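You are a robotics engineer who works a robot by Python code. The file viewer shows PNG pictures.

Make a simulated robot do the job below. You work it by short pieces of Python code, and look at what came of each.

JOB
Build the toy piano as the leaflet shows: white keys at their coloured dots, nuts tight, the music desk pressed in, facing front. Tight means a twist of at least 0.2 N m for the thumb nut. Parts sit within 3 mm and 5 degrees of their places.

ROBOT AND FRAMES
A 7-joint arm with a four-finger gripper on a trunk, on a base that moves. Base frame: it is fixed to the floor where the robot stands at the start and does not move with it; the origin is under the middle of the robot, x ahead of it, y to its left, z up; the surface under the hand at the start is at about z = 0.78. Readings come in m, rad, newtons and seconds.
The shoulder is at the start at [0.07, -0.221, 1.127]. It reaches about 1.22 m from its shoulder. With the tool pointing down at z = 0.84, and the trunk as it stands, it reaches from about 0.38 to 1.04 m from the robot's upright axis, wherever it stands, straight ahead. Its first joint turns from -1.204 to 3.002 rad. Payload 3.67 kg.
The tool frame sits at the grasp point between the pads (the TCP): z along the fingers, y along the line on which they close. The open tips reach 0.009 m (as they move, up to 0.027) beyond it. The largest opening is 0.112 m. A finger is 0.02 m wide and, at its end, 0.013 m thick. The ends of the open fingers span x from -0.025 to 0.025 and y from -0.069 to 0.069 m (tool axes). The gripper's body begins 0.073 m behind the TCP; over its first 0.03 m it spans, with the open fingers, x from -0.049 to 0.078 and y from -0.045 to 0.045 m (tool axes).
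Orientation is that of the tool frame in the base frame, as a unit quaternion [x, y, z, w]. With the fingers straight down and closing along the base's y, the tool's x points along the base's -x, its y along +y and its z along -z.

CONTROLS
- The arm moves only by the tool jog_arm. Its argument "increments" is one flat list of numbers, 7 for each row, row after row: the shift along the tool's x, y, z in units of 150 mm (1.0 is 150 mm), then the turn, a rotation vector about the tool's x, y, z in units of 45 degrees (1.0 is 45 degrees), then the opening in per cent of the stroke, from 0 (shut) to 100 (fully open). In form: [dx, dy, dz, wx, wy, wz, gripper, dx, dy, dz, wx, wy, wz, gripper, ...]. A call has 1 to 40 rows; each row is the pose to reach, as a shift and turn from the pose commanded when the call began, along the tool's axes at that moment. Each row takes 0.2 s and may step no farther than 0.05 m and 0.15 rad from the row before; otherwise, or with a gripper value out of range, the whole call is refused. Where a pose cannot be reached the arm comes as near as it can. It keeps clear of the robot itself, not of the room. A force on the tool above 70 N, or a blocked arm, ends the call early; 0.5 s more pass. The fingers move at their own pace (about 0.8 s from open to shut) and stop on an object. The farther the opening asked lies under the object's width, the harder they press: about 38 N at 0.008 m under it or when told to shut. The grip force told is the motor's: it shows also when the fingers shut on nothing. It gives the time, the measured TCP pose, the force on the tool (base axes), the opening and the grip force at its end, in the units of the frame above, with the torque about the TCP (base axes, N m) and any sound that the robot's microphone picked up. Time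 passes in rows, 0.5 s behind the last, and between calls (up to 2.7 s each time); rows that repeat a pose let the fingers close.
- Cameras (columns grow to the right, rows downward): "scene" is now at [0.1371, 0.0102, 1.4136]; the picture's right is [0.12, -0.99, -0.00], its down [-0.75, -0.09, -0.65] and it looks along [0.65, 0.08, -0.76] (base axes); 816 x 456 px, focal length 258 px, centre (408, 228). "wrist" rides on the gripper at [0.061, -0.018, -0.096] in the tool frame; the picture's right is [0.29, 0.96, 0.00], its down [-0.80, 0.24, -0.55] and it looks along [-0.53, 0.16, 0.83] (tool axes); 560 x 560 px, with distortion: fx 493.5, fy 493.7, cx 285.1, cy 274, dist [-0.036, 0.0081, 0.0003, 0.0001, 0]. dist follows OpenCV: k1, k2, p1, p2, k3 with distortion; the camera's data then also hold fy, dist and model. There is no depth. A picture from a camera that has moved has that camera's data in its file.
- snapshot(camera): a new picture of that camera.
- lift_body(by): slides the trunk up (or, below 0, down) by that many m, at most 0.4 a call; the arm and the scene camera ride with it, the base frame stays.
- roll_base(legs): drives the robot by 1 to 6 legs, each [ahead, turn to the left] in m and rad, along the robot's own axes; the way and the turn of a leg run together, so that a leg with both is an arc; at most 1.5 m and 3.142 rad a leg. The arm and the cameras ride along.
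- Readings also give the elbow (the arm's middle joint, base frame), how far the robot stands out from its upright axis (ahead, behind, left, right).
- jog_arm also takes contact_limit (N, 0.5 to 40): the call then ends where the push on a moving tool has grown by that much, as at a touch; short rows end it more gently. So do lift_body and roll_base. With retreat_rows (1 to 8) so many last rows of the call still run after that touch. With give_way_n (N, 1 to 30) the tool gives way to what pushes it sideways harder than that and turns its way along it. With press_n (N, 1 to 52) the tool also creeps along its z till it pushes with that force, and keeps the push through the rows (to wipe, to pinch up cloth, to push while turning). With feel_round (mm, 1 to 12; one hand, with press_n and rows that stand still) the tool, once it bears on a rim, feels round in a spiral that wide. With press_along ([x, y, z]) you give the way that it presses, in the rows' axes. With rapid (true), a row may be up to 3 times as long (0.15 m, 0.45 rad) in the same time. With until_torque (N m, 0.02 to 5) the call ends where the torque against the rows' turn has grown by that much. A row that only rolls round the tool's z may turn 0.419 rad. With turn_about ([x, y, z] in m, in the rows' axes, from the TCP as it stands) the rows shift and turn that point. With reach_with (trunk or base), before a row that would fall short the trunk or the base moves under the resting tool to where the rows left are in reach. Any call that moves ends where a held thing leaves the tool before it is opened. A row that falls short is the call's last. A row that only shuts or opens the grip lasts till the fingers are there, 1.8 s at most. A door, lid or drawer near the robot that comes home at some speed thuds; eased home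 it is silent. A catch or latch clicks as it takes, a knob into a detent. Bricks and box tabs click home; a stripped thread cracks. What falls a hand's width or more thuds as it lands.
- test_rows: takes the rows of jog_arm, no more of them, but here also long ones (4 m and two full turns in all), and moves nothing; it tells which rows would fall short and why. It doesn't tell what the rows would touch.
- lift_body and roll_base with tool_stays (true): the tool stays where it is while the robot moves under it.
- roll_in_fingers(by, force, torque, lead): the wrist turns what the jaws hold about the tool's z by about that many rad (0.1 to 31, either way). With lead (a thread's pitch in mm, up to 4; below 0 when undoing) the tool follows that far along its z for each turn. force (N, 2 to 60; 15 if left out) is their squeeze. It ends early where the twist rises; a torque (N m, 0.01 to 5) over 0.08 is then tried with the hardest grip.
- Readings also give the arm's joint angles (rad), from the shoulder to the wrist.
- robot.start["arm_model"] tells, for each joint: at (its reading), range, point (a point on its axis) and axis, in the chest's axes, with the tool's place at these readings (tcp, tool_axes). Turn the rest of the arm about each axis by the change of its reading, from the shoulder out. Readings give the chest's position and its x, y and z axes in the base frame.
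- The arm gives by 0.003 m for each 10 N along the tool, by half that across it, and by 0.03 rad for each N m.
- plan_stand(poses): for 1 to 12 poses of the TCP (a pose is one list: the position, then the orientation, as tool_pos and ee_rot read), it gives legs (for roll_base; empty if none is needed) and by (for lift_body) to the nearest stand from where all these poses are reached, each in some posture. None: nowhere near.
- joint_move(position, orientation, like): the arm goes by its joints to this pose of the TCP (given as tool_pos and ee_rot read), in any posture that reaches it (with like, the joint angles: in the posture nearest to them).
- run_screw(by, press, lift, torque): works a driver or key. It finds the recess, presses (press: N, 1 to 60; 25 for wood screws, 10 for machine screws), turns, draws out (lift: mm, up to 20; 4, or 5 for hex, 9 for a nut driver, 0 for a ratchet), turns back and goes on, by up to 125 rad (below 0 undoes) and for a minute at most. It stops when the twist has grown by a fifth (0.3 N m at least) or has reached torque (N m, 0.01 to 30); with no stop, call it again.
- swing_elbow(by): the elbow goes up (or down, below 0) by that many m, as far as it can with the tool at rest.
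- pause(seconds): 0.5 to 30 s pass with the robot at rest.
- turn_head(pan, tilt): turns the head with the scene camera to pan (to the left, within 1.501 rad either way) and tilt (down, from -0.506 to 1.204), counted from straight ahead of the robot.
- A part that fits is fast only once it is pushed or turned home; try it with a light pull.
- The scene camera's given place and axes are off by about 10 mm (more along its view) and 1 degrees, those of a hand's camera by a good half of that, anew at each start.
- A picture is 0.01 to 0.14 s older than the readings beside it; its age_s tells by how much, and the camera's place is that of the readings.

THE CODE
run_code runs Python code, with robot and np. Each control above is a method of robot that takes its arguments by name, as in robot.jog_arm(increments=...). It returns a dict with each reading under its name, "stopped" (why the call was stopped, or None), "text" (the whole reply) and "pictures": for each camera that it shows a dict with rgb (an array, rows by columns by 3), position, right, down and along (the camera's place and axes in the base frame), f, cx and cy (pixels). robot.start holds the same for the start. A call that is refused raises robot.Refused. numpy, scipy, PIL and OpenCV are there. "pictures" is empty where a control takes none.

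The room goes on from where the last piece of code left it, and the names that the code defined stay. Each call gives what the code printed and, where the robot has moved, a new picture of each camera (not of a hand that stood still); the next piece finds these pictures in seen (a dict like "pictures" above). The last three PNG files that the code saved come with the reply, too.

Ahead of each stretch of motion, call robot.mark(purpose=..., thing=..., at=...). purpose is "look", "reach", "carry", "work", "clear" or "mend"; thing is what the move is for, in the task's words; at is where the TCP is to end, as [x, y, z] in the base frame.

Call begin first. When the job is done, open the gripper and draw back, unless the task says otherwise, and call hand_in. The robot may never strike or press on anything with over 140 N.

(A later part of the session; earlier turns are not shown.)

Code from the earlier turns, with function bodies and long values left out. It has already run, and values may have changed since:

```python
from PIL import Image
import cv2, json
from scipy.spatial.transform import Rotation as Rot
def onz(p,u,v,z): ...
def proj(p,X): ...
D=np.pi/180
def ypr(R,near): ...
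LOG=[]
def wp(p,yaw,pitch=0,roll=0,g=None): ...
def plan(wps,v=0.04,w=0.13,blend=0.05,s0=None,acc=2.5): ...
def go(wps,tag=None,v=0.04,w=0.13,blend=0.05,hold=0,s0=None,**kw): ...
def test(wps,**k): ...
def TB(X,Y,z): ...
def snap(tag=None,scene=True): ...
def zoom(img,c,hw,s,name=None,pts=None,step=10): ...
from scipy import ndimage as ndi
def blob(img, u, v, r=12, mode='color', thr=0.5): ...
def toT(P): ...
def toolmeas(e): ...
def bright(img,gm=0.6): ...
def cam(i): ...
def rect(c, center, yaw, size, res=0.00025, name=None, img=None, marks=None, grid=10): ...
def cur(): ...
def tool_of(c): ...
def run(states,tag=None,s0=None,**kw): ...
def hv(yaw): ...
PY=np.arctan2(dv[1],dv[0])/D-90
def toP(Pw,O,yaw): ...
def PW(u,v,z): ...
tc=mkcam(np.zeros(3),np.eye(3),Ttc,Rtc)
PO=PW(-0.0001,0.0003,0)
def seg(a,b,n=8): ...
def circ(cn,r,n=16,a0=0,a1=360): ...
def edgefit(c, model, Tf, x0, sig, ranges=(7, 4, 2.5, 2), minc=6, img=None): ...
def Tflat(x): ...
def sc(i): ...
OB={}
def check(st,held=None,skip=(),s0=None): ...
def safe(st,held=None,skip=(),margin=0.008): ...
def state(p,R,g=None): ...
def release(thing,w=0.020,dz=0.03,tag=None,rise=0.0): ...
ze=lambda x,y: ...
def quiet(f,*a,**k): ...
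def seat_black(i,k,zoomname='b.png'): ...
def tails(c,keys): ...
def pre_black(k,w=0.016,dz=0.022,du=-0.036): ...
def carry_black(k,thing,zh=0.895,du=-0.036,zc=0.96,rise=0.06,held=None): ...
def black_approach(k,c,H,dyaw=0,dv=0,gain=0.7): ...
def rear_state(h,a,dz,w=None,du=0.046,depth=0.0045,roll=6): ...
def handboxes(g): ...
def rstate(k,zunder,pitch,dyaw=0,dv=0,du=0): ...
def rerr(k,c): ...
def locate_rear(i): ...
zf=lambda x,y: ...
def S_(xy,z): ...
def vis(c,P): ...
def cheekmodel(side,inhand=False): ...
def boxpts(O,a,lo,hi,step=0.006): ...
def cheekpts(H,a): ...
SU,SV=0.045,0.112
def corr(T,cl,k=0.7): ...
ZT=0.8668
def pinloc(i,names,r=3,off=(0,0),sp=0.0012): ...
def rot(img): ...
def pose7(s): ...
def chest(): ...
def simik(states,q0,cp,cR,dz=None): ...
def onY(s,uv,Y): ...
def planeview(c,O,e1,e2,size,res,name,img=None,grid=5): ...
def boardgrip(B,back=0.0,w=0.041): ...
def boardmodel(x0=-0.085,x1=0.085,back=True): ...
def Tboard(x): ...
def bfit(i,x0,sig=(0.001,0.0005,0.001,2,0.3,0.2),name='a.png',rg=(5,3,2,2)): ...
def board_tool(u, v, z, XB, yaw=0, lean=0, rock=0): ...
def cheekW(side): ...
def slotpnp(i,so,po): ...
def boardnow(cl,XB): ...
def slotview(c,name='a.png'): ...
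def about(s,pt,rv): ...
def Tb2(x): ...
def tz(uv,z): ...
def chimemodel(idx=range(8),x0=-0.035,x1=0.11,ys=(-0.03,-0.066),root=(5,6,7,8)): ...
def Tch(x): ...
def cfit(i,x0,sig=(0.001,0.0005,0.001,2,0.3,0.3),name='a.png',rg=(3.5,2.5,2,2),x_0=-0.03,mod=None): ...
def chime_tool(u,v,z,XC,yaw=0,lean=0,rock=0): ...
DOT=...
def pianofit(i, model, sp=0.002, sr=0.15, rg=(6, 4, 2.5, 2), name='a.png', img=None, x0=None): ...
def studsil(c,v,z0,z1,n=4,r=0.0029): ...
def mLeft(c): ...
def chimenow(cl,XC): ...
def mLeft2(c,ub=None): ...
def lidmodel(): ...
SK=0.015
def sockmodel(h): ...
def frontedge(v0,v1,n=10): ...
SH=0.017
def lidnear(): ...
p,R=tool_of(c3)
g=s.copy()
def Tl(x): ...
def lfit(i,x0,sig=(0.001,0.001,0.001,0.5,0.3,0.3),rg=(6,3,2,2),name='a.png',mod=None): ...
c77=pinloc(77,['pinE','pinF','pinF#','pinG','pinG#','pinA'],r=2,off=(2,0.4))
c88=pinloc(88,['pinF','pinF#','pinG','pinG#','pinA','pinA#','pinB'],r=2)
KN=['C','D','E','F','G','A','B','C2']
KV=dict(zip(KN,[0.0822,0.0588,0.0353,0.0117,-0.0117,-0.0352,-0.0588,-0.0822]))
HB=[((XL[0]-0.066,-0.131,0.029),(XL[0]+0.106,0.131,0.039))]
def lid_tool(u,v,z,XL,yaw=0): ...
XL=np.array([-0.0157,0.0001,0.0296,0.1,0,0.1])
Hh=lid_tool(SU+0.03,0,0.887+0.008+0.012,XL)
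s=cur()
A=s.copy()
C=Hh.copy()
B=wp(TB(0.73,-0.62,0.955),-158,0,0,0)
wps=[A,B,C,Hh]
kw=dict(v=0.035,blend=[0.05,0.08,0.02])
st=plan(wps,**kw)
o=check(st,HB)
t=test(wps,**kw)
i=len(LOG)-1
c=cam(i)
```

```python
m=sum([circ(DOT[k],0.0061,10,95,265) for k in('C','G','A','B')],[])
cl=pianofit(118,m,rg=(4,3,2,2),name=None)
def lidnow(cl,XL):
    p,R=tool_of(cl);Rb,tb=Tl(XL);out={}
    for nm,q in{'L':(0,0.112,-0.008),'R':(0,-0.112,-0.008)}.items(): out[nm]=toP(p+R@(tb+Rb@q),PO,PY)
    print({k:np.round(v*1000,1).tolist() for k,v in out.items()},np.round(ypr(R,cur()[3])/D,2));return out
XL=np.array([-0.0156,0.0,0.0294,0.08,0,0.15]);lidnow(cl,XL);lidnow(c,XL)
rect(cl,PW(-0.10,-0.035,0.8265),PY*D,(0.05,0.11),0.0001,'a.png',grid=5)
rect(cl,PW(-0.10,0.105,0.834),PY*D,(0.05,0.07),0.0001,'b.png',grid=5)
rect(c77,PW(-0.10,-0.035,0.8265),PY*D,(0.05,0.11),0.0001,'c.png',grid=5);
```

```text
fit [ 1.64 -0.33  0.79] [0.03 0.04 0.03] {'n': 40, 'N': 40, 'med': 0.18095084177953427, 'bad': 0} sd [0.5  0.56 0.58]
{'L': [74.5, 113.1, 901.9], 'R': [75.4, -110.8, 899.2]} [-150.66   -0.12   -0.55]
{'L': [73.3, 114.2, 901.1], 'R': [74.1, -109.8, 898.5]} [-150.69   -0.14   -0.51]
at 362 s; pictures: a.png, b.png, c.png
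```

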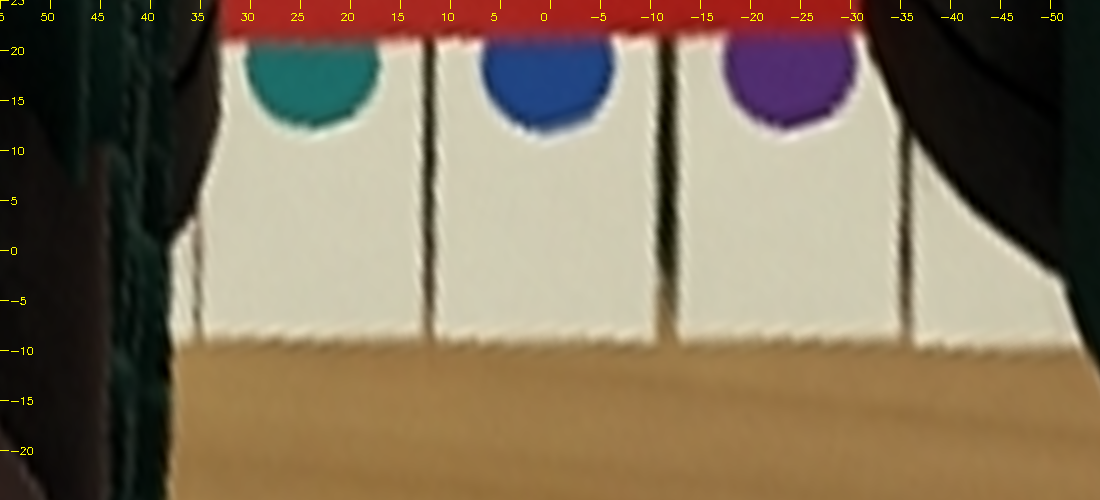

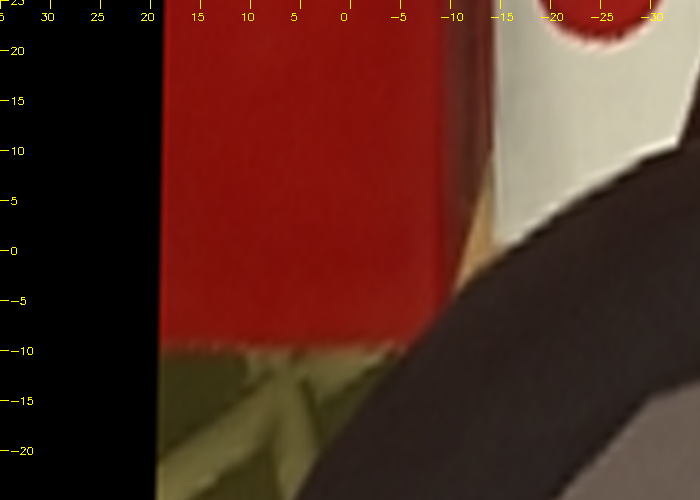

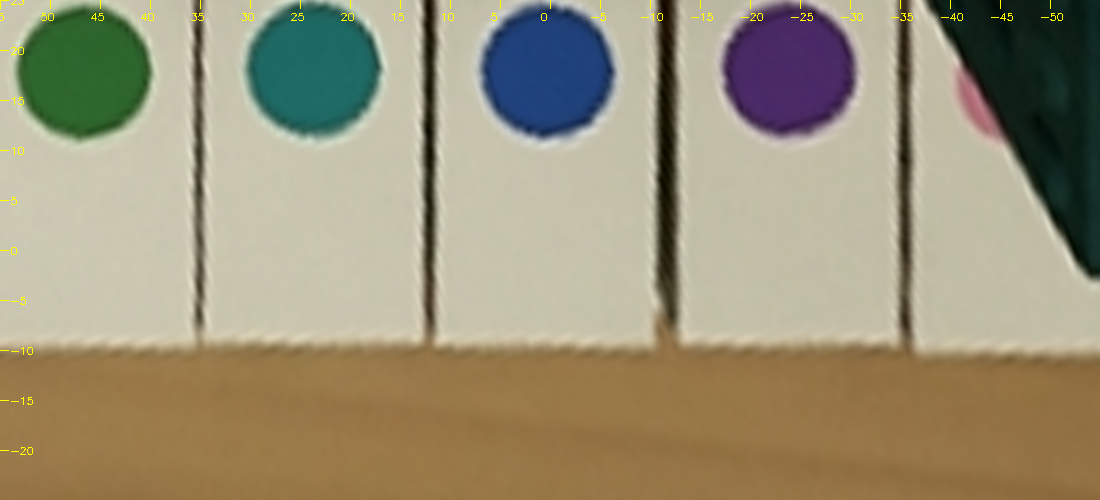

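```python
def mFront(u0=-0.1085,u1=-0.104):
    z=0.8265
    m=seg((-0.1095,-0.003,z),(-0.1095,-0.020,z),6)+seg((-0.1098,-0.026,z),(-0.1098,-0.044,z),6)+seg((-0.1096,-0.049,z),(-0.1096,-0.068,z),6)+seg((-0.1104,-0.073,z),(-0.1104,-0.082,z),3)
    for v in(-0.0456,-0.0478): m+=seg((u0,v,z),(u1,v,z),4)
    m+=seg((-0.1103,0.103,0.834),(-0.1103,0.118,0.834),6)
    return m
cl=pianofit(118,sum([circ(DOT[k],0.0066,10,95,265) for k in('C','G','A','B')],[])+mFront(-0.104,-0.09),rg=(4,3,2,2),name=None);lidnow(cl,XL)
T=lid_tool(SU,0,0.8865+0.008+0.0045,XL);P=corr(T,cl,0.8)
M=P.copy();M[2]+=0.005
r=go([M,P],v=0.015,blend=0.005);snap('lid_al');i=len(LOG)-1
c=cam(i);cl=pianofit(i,mFront(-0.108,-0.103),rg=(4,3,2,2),x0=np.array([0.001,0,0.0005,0,0,0]));lidnow(cl,XL);lidnow(c,XL)
rect(cl,PW(-0.10,-0.035,0.8265),PY*D,(0.03,0.11),0.0001,'b.png',grid=5);
```

```text
fit [ 1.22 -0.56  0.84] [0.   0.05 0.01] {'n': 75, 'N': 75, 'med': 0.06416744494124584, 'bad': 0} sd [0.39 0.49 0.46]
{'L': [74.1, 113.1, 902.0], 'R': [74.8, -110.8, 899.3]} [-150.68   -0.1    -0.54]
delta [-25.3 -15.   -9.6] [-0.15  0.08  0.55]
t=363.2 pos=[0.7408 0.0226 0.9272] ypr=[-151.18    0.11   -0.03] meas-cmd=[-0.  -0.9  0.2][-0.14  0.03 -0.68] F=[-0.1, -0.5, -2.0] M=[-0.01, 0.03, 0.0] w=0.0151 gf=38.0 q=[1.902, 1.044, 0.763, 2.075, 1.464, 1.04, 1.009] elb=[0.6826, -0.3883, 1.394] chz=1.3284 stop=None
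snap 119 lid_al
fit [ 0.62 -0.29  1.41] [-0.02  0.01 -0.  ] {'n': 31, 'N': 35, 'med': 0.08977660551498805, 'bad': 1} sd [1.22 1.22 1.41]
{'L': [45.7, 111.4, 891.1], 'R': [44.9, -112.6, 890.4]} [-151.09    0.03   -0.04]
{'L': [45.3, 111.9, 889.7], 'R': [44.5, -112.1, 889.0]} [-151.09    0.01   -0.04]
at 363 s; pictures: scene, wrist, a.png, b.png
```

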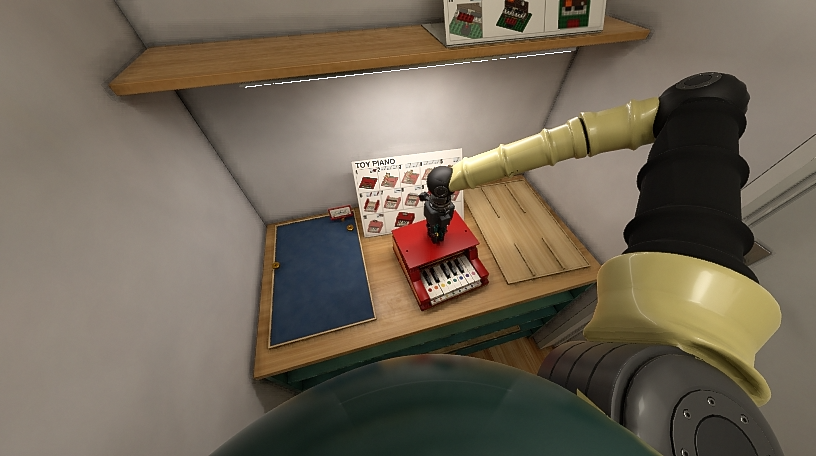

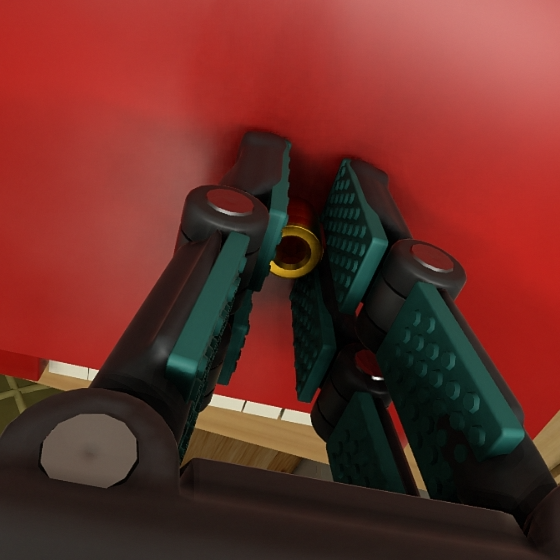

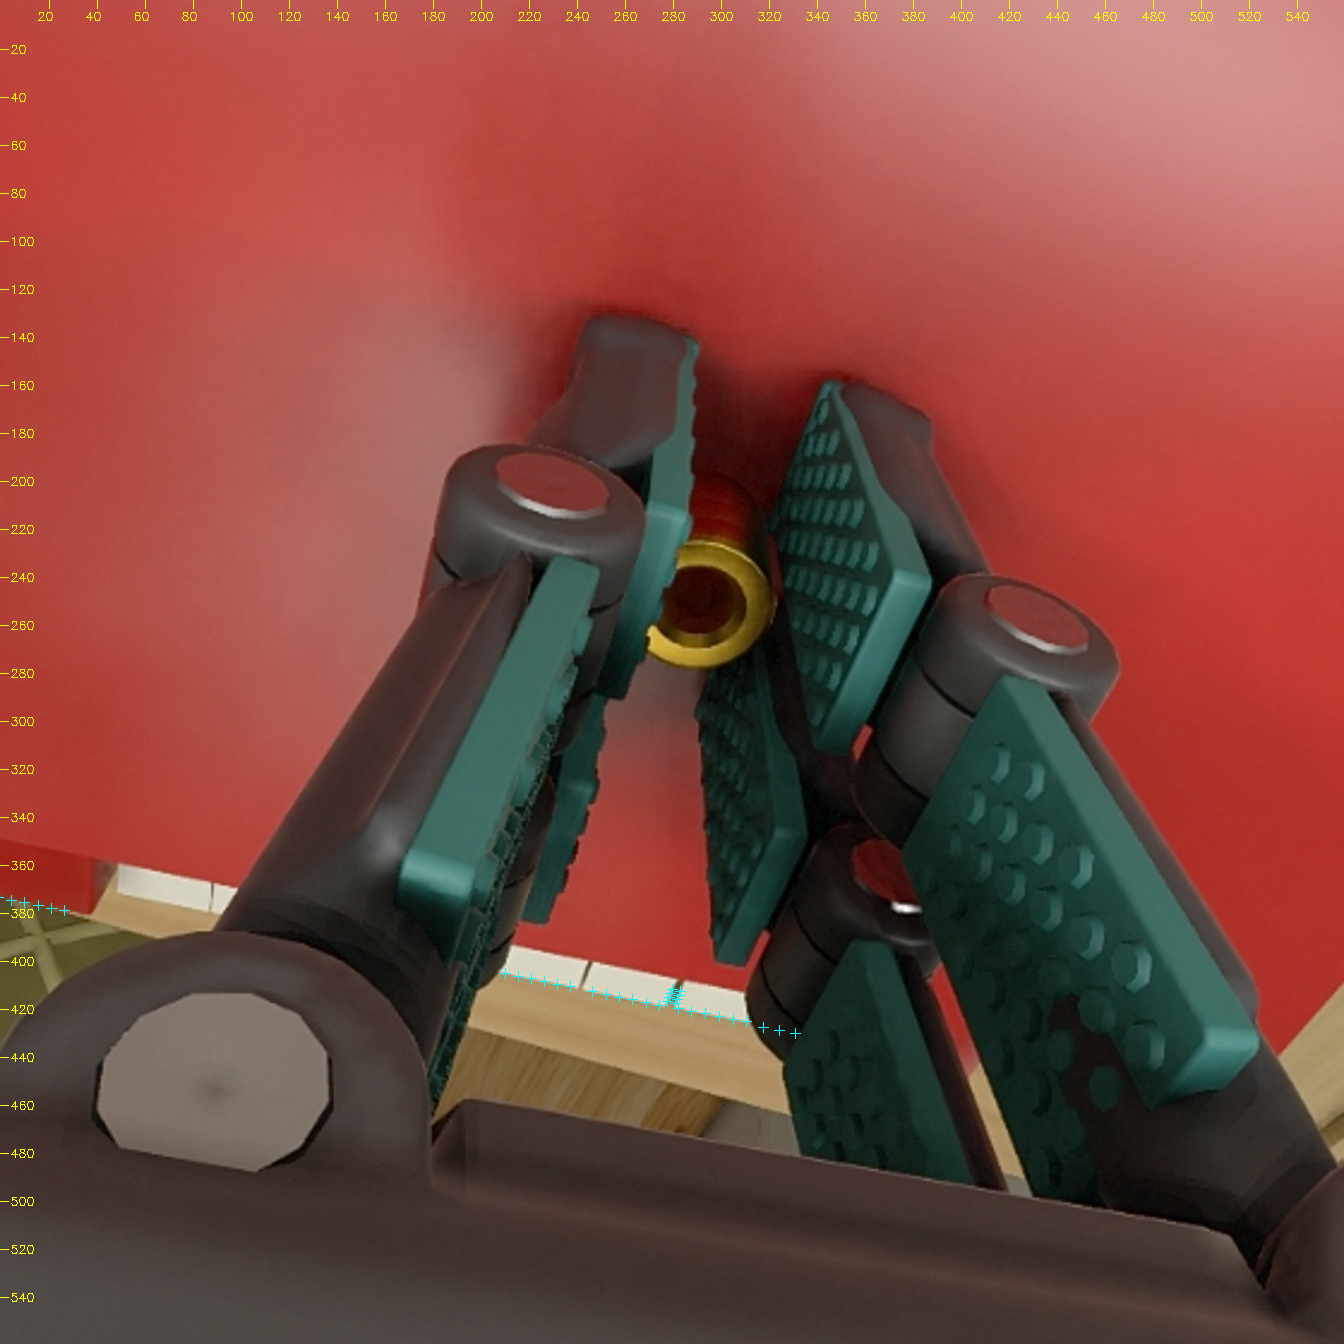

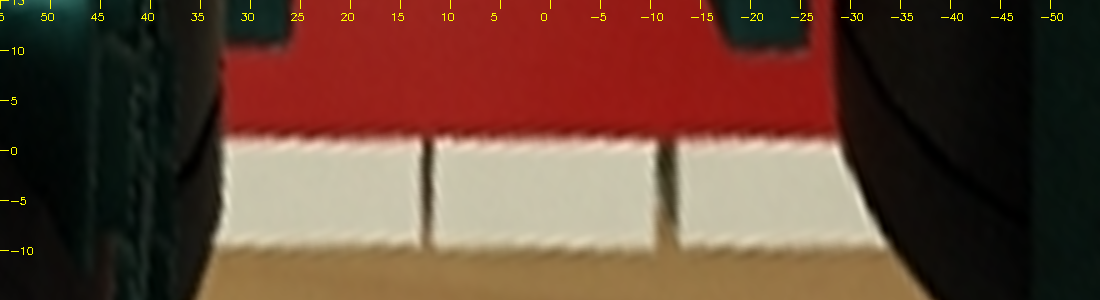

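```python
A=cur();A[:3]+=0.0003*hv(PY+90);A[2]-=0.002;A[3]+=0.1*D
P=A.copy();P[2]=cur()[2]-0.0252
r=run(plan([A,P],v=0.004,acc=1.5,blend=0.001),contact_limit=6);snap('lid_down');i=len(LOG)-1
c=cam(i);lidnow(c,XL);XL2=lfit(i,XL,name=None)
zoom(LOG[i]['scene']['rgb'],(440,255),(55,52),11,'b.png',step=10);
```

```text
t=365.0 pos=[0.7397 0.0225 0.9041] ypr=[-151.15   -0.      0.  ] meas-cmd=[-1.  -1.3  2.3][-0.21 -0.08 -0.65] F=[-1.0, 1.1, 1.4] M=[-0.17, -0.2, 0.04] w=0.0151 gf=37.4 q=[1.868, 1.025, 0.752, 2.058, 1.435, 1.004, 1.026] elb=[0.6839, -0.3742, 1.3879] chz=1.3287 stop=None
snap 120 lid_down
{'L': [44.6, 112.3, 867.0], 'R': [43.9, -111.7, 866.4]} [-151.05   -0.09   -0.01]
in hand [-0.0155  0.      0.0294 -0.007  -0.0881  0.204 ] {'n': 36, 'N': 37, 'med': 0.10875988346911417, 'bad': 7, 'sd': array([0.0004, 0.0002, 0.0006, 0.2803, 0.1869, 0.252 ])}
at 365 s; pictures: scene, wrist, b.png
```

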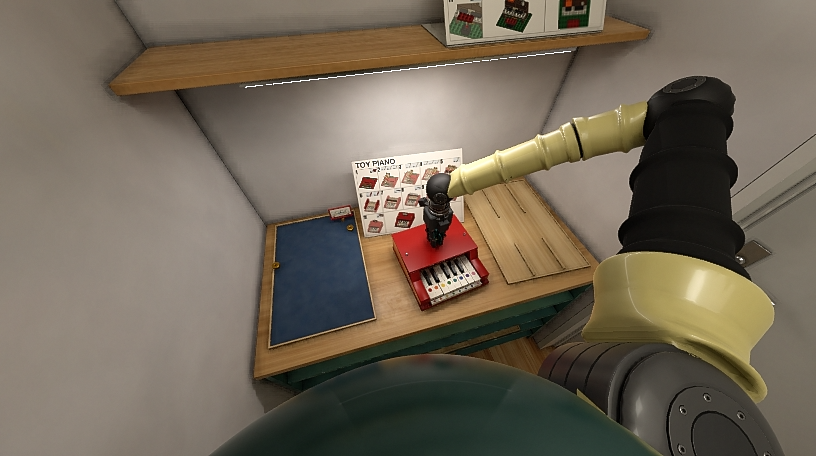

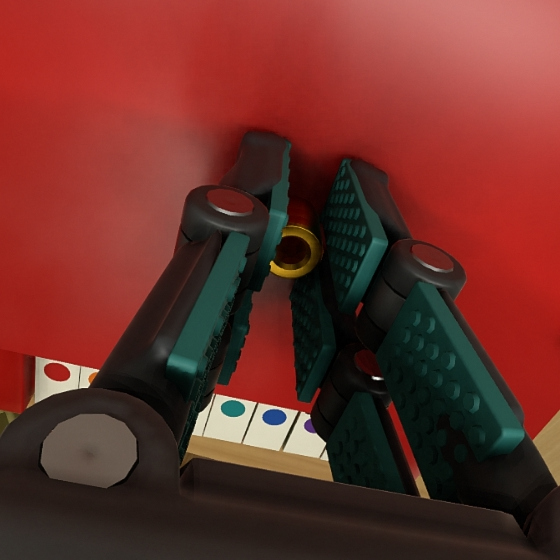

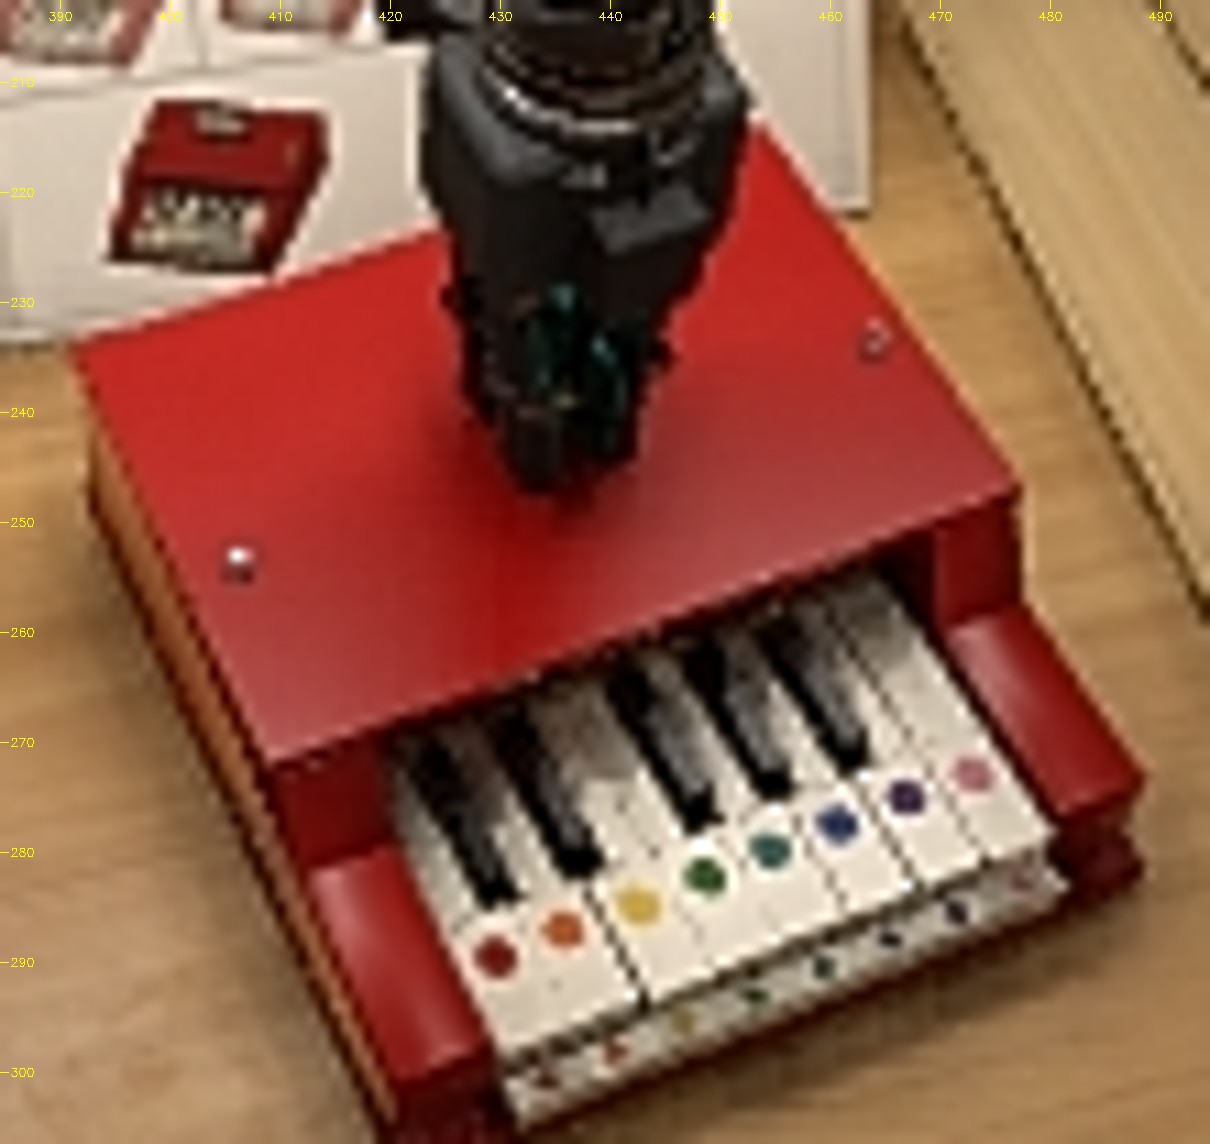

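```python
e=release("lid",w=0.038,dz=0.05);i=len(LOG)-1
c=cam(i)
x,inf=edgefit(c,sockmodel(SH)+frontedge(0.0,-0.035)+frontedge(0.06,0.09,6),Tflat,np.r_[PW(SU,0,ZT+0.008),PY],[0.002,0.002,0.002,0.5],ranges=(5,3,2,2))
print('lid',toP(x[:3],PO,PY),x[3]-PY,{q:inf[q] for q in('n','N','med','bad')})
a1=zoom(bright(LOG[103]['wrist']['rgb'],0.9),(219,312),(25,12),24,step=10)
Image.fromarray(a1).save('a.png')
c103=cam(103);print(proj(c103,[PW(SU,SV,0.870),PW(SU,SV,0.880)]))
I=LOG[103]['wrist']['rgb'].astype(float).mean(2);pr=np.array([I[int(round(311.3+0.05*(u-203)))-2:int(round(311.3+0.05*(u-203)))+3,u].mean() for u in range(203,236)]);pr-=ndi.gaussian_filter1d(pr,2)
F=np.abs(np.fft.rfft(pr*np.hanning(len(pr)),512));print('period px',512/F.argmax())
s_=sc(i);zoom(LOG[i]['scene']['rgb'],(315,245),(60,45),10,'b.png',step=10)
Image.fromarray(np.hstack([zoom(bright(LOG[41]['wrist']['rgb'],0.7),(280,280),280,1.5,step=50),zoom(bright(LOG[2]['wrist']['rgb'],0.6),(500,140),(60,120),3.5,step=20)])).save('c.png')
```

```text
t=367.5 pos=[0.7399 0.0232 0.9522] ypr=[-151.15   -0.      0.  ] meas-cmd=[-0.8 -0.6  0.4][-0.21 -0.08 -0.65] F=[0.3, 0.6, -0.2] M=[-0.02, 0.0, 0.04] w=0.0376 gf=0.1 q=[1.951, 1.058, 0.761, 2.096, 1.494, 1.07, 1.0] elb=[0.6733, -0.395, 1.4085] chz=1.3286 stop=None
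snap 121 released
lid [0.045  0.0009 0.8749] -0.14284727144963583 {'n': 48, 'N': 50, 'med': 0.2842121382865498, 'bad': 8}
[[230.6672 316.1137]
 [212.5975 314.8547]]
period px 2.2164502164502164
at 367 s; pictures: scene, wrist, a.png, b.png, c.png
```

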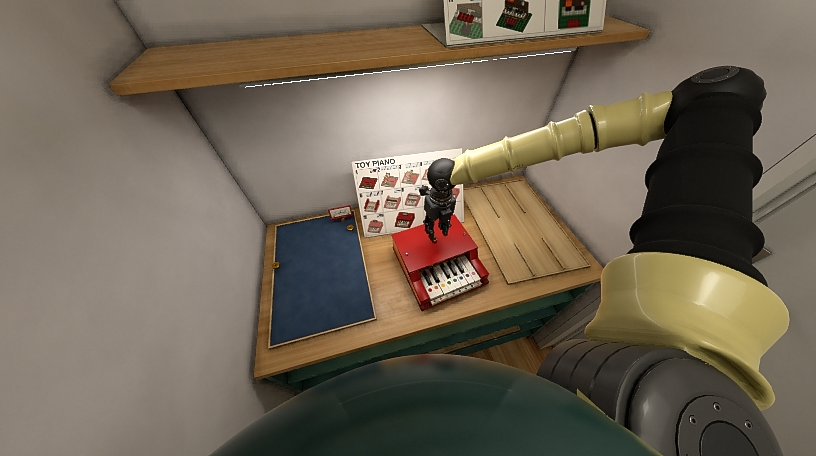

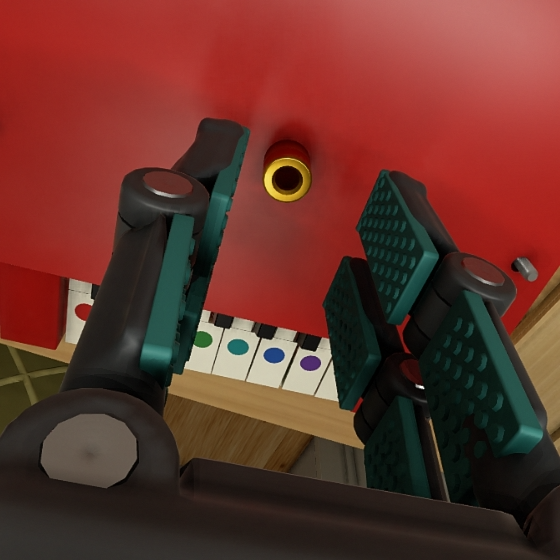

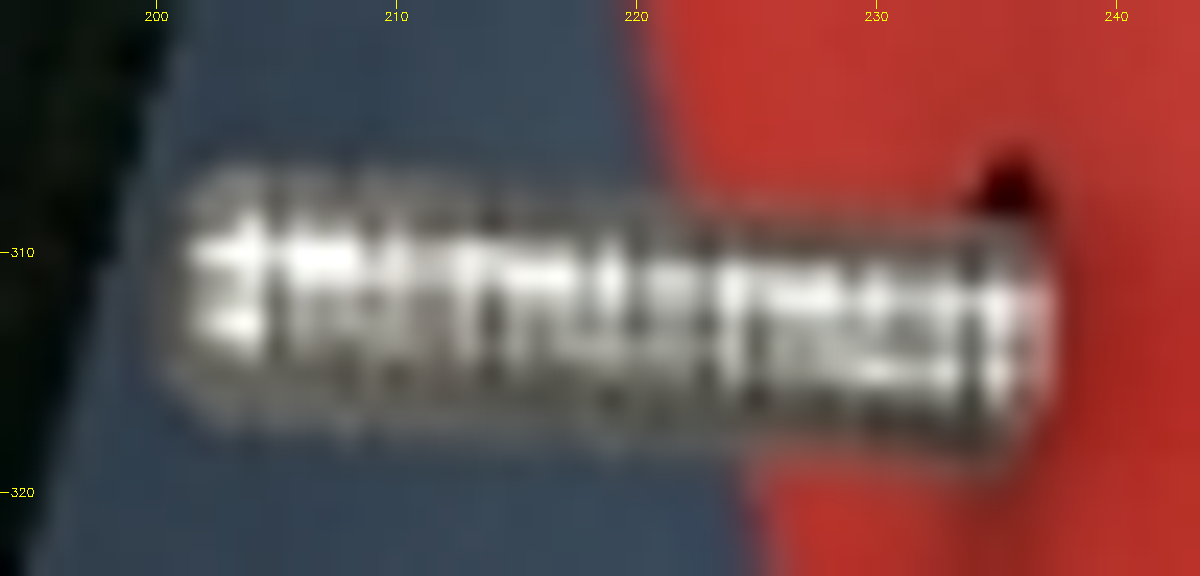

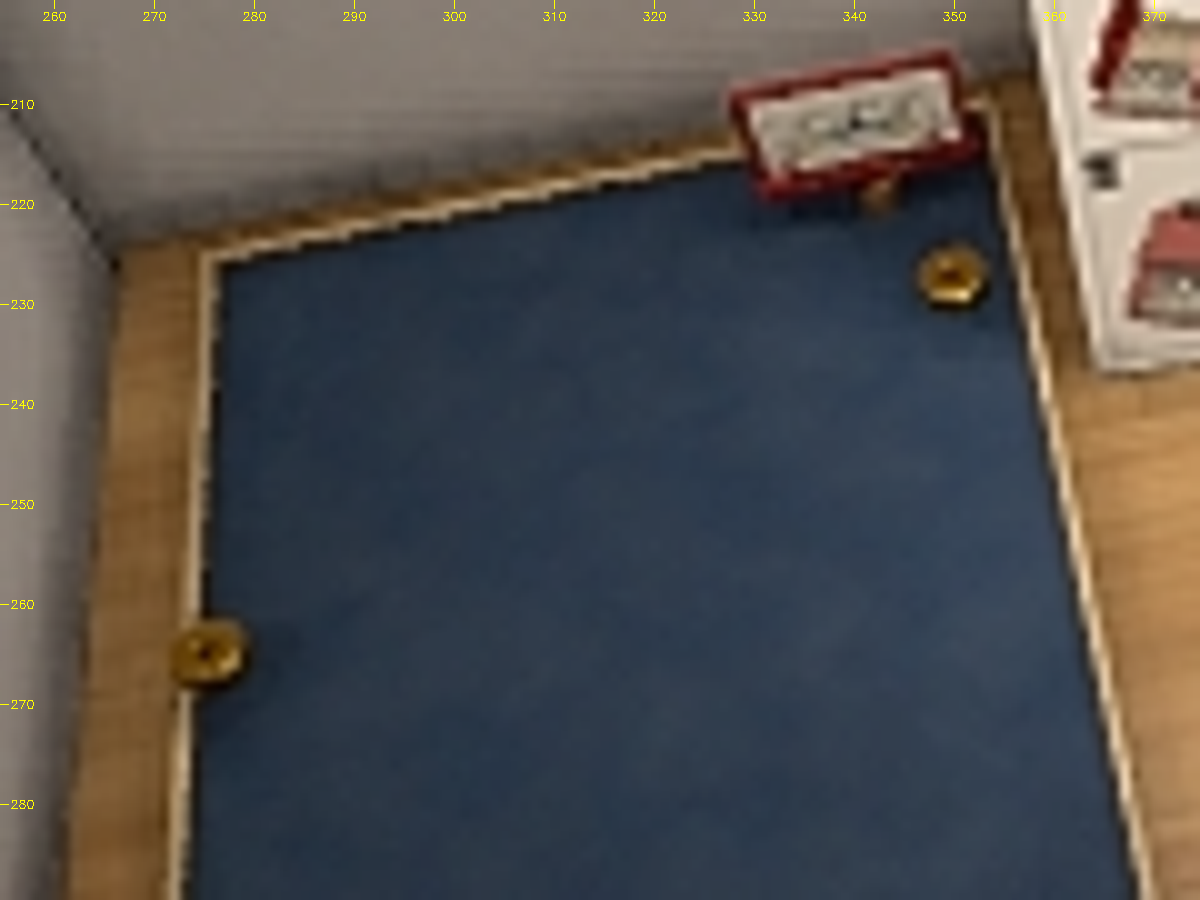

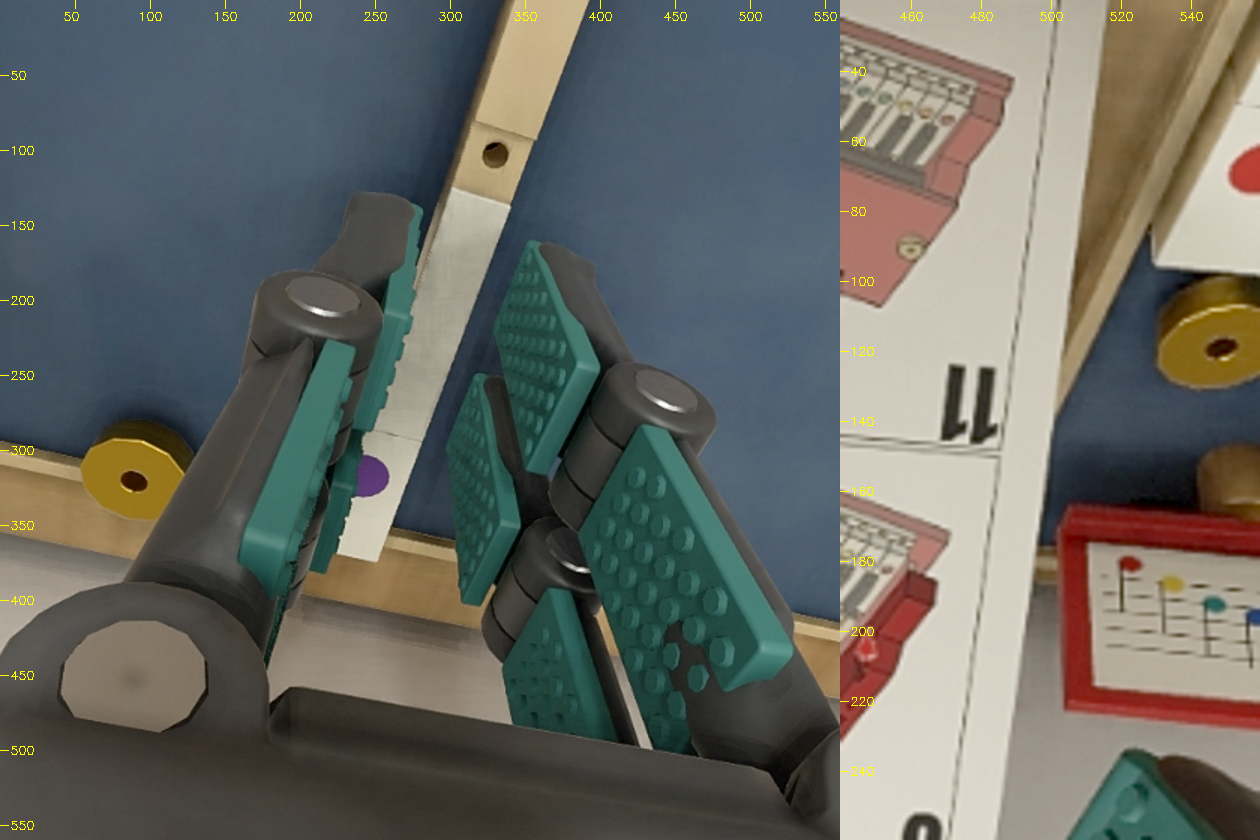

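```python
c41=cam(41);s_=sc(121)
print('nutL wrist',toT(onz(c41,89,320.5,0.8015)),'rim',[toT(onz(c41,*q,0.793)).round(4) for q in[(0,296),(0,306),(300,364),(540,420)]])
print('wall foot',[toT(onz(c41,*q,0.785)).round(4) for q in[(0,351),(85,369),(230,397),(330,416)]])
print('scene nuts',toT(onz(s_,275.3,264.8,0.8015)),toT(onz(s_,349.7,227,0.8015)))
print('desk top',[toT(onz(s_,*q,0.868)).round(3) for q in[(327.5,208.8),(349.5,204.8)]],'cup',toT(onz(s_,342.5,220,0.795)))
print('leaflet',toT(onz(s_,364.3,236.8,0.785)))
zoom(bright(c41['rgb'],0.7),(130,350),(130,85),5,'a.png',step=20)
for i in range(len(LOG)):
    c_=cam(i);L=[]
    for nm,P_ in[('nutR',TB(0.906,0.045,0.8)),('desk',TB(0.962,0.072,0.85)),('cup',TB(0.963,0.072,0.8))]:
        ok,uv,d=vis(c_,P_)
        if ok: L.append((nm,int(uv[0]),int(uv[1]),round(float(d),2)))
    if L: print(i,LOG[i]['tag'],L)
print(OB['desk'].min(0),OB['desk'].max(0))
```

```text
nutL wrist [0.7943 0.3287 0.8015] rim [array([0.8306, 0.3349, 0.793 ]), array([0.8306, 0.3401, 0.793 ]), array([0.7083, 0.3333, 0.793 ]), array([0.5877, 0.3337, 0.793 ])]
wall foot [array([0.8342, 0.3739, 0.785 ]), array([0.7971, 0.3733, 0.785 ]), array([0.7301, 0.3708, 0.785 ]), array([0.6802, 0.3691, 0.785 ])]
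scene nuts [0.7937 0.3258 0.8015] [0.9055 0.044  0.8015]
desk top [array([0.964, 0.114, 0.868]), array([0.964, 0.027, 0.868])] cup [0.9573 0.0695 0.795 ]
leaflet [ 0.8537 -0.0061  0.785 ]
0 start [('nutR', 325, 378, 0.59), ('desk', 352, 442, 0.58), ('cup', 347, 409, 0.62)]
1 rolled [('nutR', 324, 379, 0.59), ('desk', 351, 442, 0.58), ('cup', 347, 410, 0.62)]
5 red_hi [('nutR', 272, 322, 0.3), ('desk', 288, 456, 0.29), ('cup', 287, 394, 0.33)]
6 red_pre [('nutR', 283, 404, 0.21), ('cup', 301, 488, 0.25)]
7 red_grip [('nutR', 280, 434, 0.2), ('cup', 297, 517, 0.24)]
8 red_lift [('nutR', 282, 362, 0.23), ('desk', 302, 535, 0.23), ('cup', 298, 445, 0.27)]
17 E_pre [('nutR', 389, 406, 0.21), ('cup', 537, 394, 0.21)]
22 rim_pre [('nutR', 209, 507, 0.26)]
24 E_pre [('nutR', 391, 415, 0.22), ('cup', 536, 401, 0.21)]
36 A_pre [('nutR', 470, 434, 0.23)]
50 K1_pre [('nutR', 284, 421, 0.23), ('desk', 444, 509, 0.19), ('cup', 417, 409, 0.23)]
56 K2_pre [('nutR', 227, 411, 0.23), ('desk', 375, 499, 0.19), ('cup', 360, 400, 0.23)]
66 K4_pre [('nutR', 108, 386, 0.22), ('desk', 233, 473, 0.17), ('cup', 245, 373, 0.22)]
71 K5_pre [('nutR', 29, 390, 0.21), ('desk', 158, 467, 0.17), ('cup', 172, 363, 0.21)]
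72 K5_on [('nutR', 15, 447, 0.19), ('desk', 155, 551, 0.15), ('cup', 171, 419, 0.19)]
73 K5_lift [('nutR', 48, 400, 0.23), ('desk', 167, 473, 0.19), ('cup', 178, 377, 0.23)]
99 board_hov [('nutR', 229, 277, 0.55), ('desk', 176, 256, 0.58), ('cup', 217, 259, 0.6)]
100 board_al [('nutR', 219, 280, 0.54), ('desk', 166, 258, 0.57), ('cup', 208, 262, 0.59)]
101 board_in [('nutR', 217, 280, 0.54), ('desk', 164, 258, 0.57), ('cup', 206, 262, 0.59)]
102 board_in [('nutR', 202, 276, 0.53), ('desk', 149, 253, 0.57), ('cup', 192, 257, 0.59)]
103 board_out [('nutR', 218, 261, 0.57), ('desk', 167, 241, 0.6), ('cup', 207, 245, 0.62)]
[0.8465 0.3636 0.8   ] [0.8932 0.4563 0.87  ]
at 367 s; pictures: a.png
```

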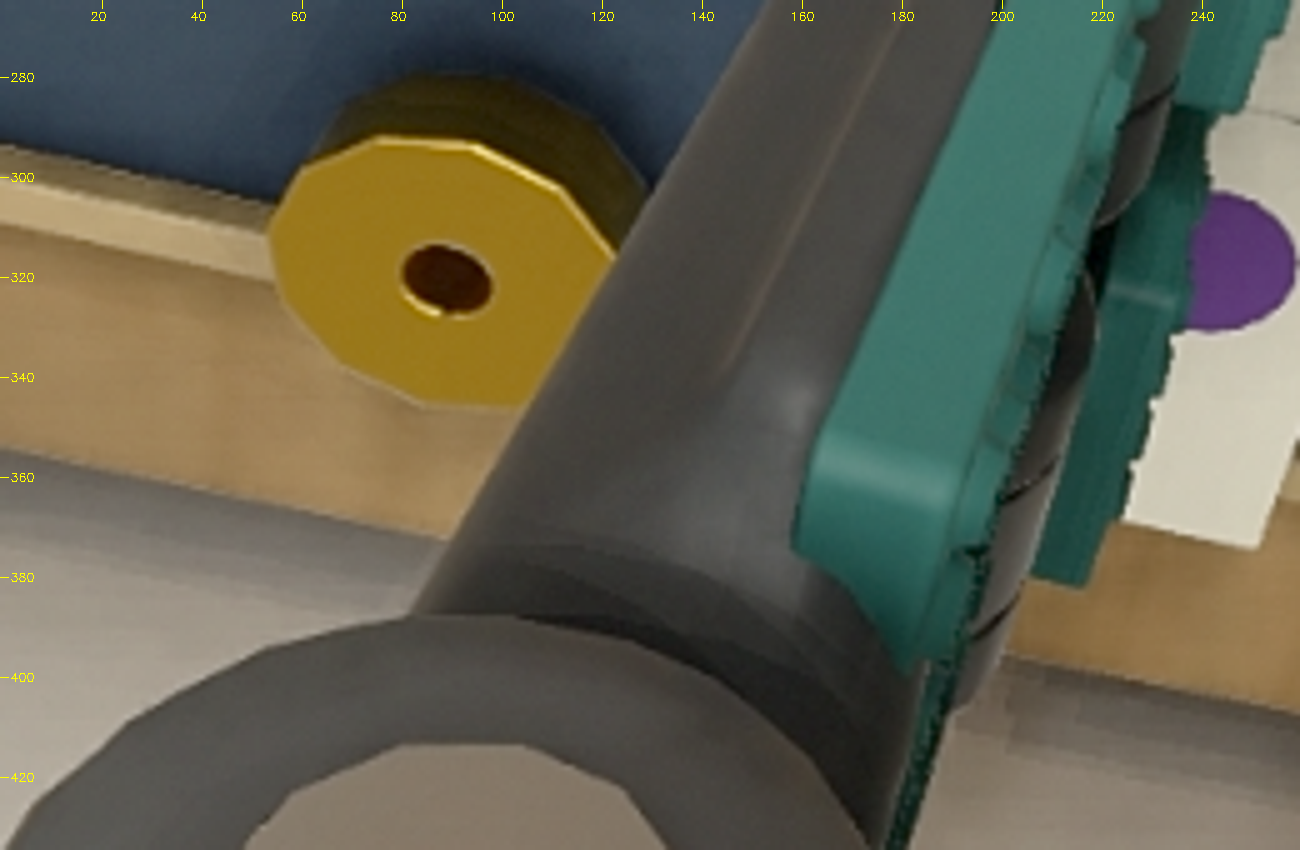

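```python
Image.fromarray(np.hstack([zoom(bright(LOG[50]['wrist']['rgb'],0.65),(280,280),280,1.6,step=40),zoom(bright(LOG[56]['wrist']['rgb'],0.65),(280,280),280,1.6,step=40)])).save('a.png')
def handview(i,name=None,s=7,hw=(60,70)):
    s_=sc(i);p,R=toolmeas(LOG[i]);ctr=proj(s_,p-0.11*R[:,2])[0]
    a=zoom(bright(LOG[i]['scene']['rgb'],0.55),ctr,hw,s,step=500);x0,y0=int(round(ctr[0]-hw[0])),int(round(ctr[1]-hw[1]))
    for (lo,hi),col in HBX:
        C=np.array([[x,y,z] for x in(lo[0],hi[0]) for y in(lo[1],hi[1]) for z in(lo[2],hi[2])]);uv=(proj(s_,p+C@R.T)-[x0-0.5,y0-0.5])*s
        for a_ in range(8):
            for b_ in(1,2,4):
                if not a_&b_: cv2.line(a,tuple(uv[a_].round().astype(int)),tuple(uv[a_|b_].round().astype(int)),col,1)
    return a
HBX=[(((-0.029,-0.045,-0.145),(0.029,0.045,-0.073)),(0,255,255)),(((-0.049,-0.02,-0.125),(-0.029,0.02,-0.095)),(0,255,0)),(((0.05,-0.04,-0.135),(0.09,-0.005,-0.10)),(255,255,0))]
Image.fromarray(np.hstack([handview(1,s=5,hw=(75,95)),handview(84,s=9.5,hw=(40,50))])).save('b.png')
Image.fromarray(np.hstack([handview(103,s=12,hw=(36,36)),handview(86,s=12,hw=(36,36))])).save('c.png')
```

```text
at 367 s; pictures: a.png, b.png, c.png
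```

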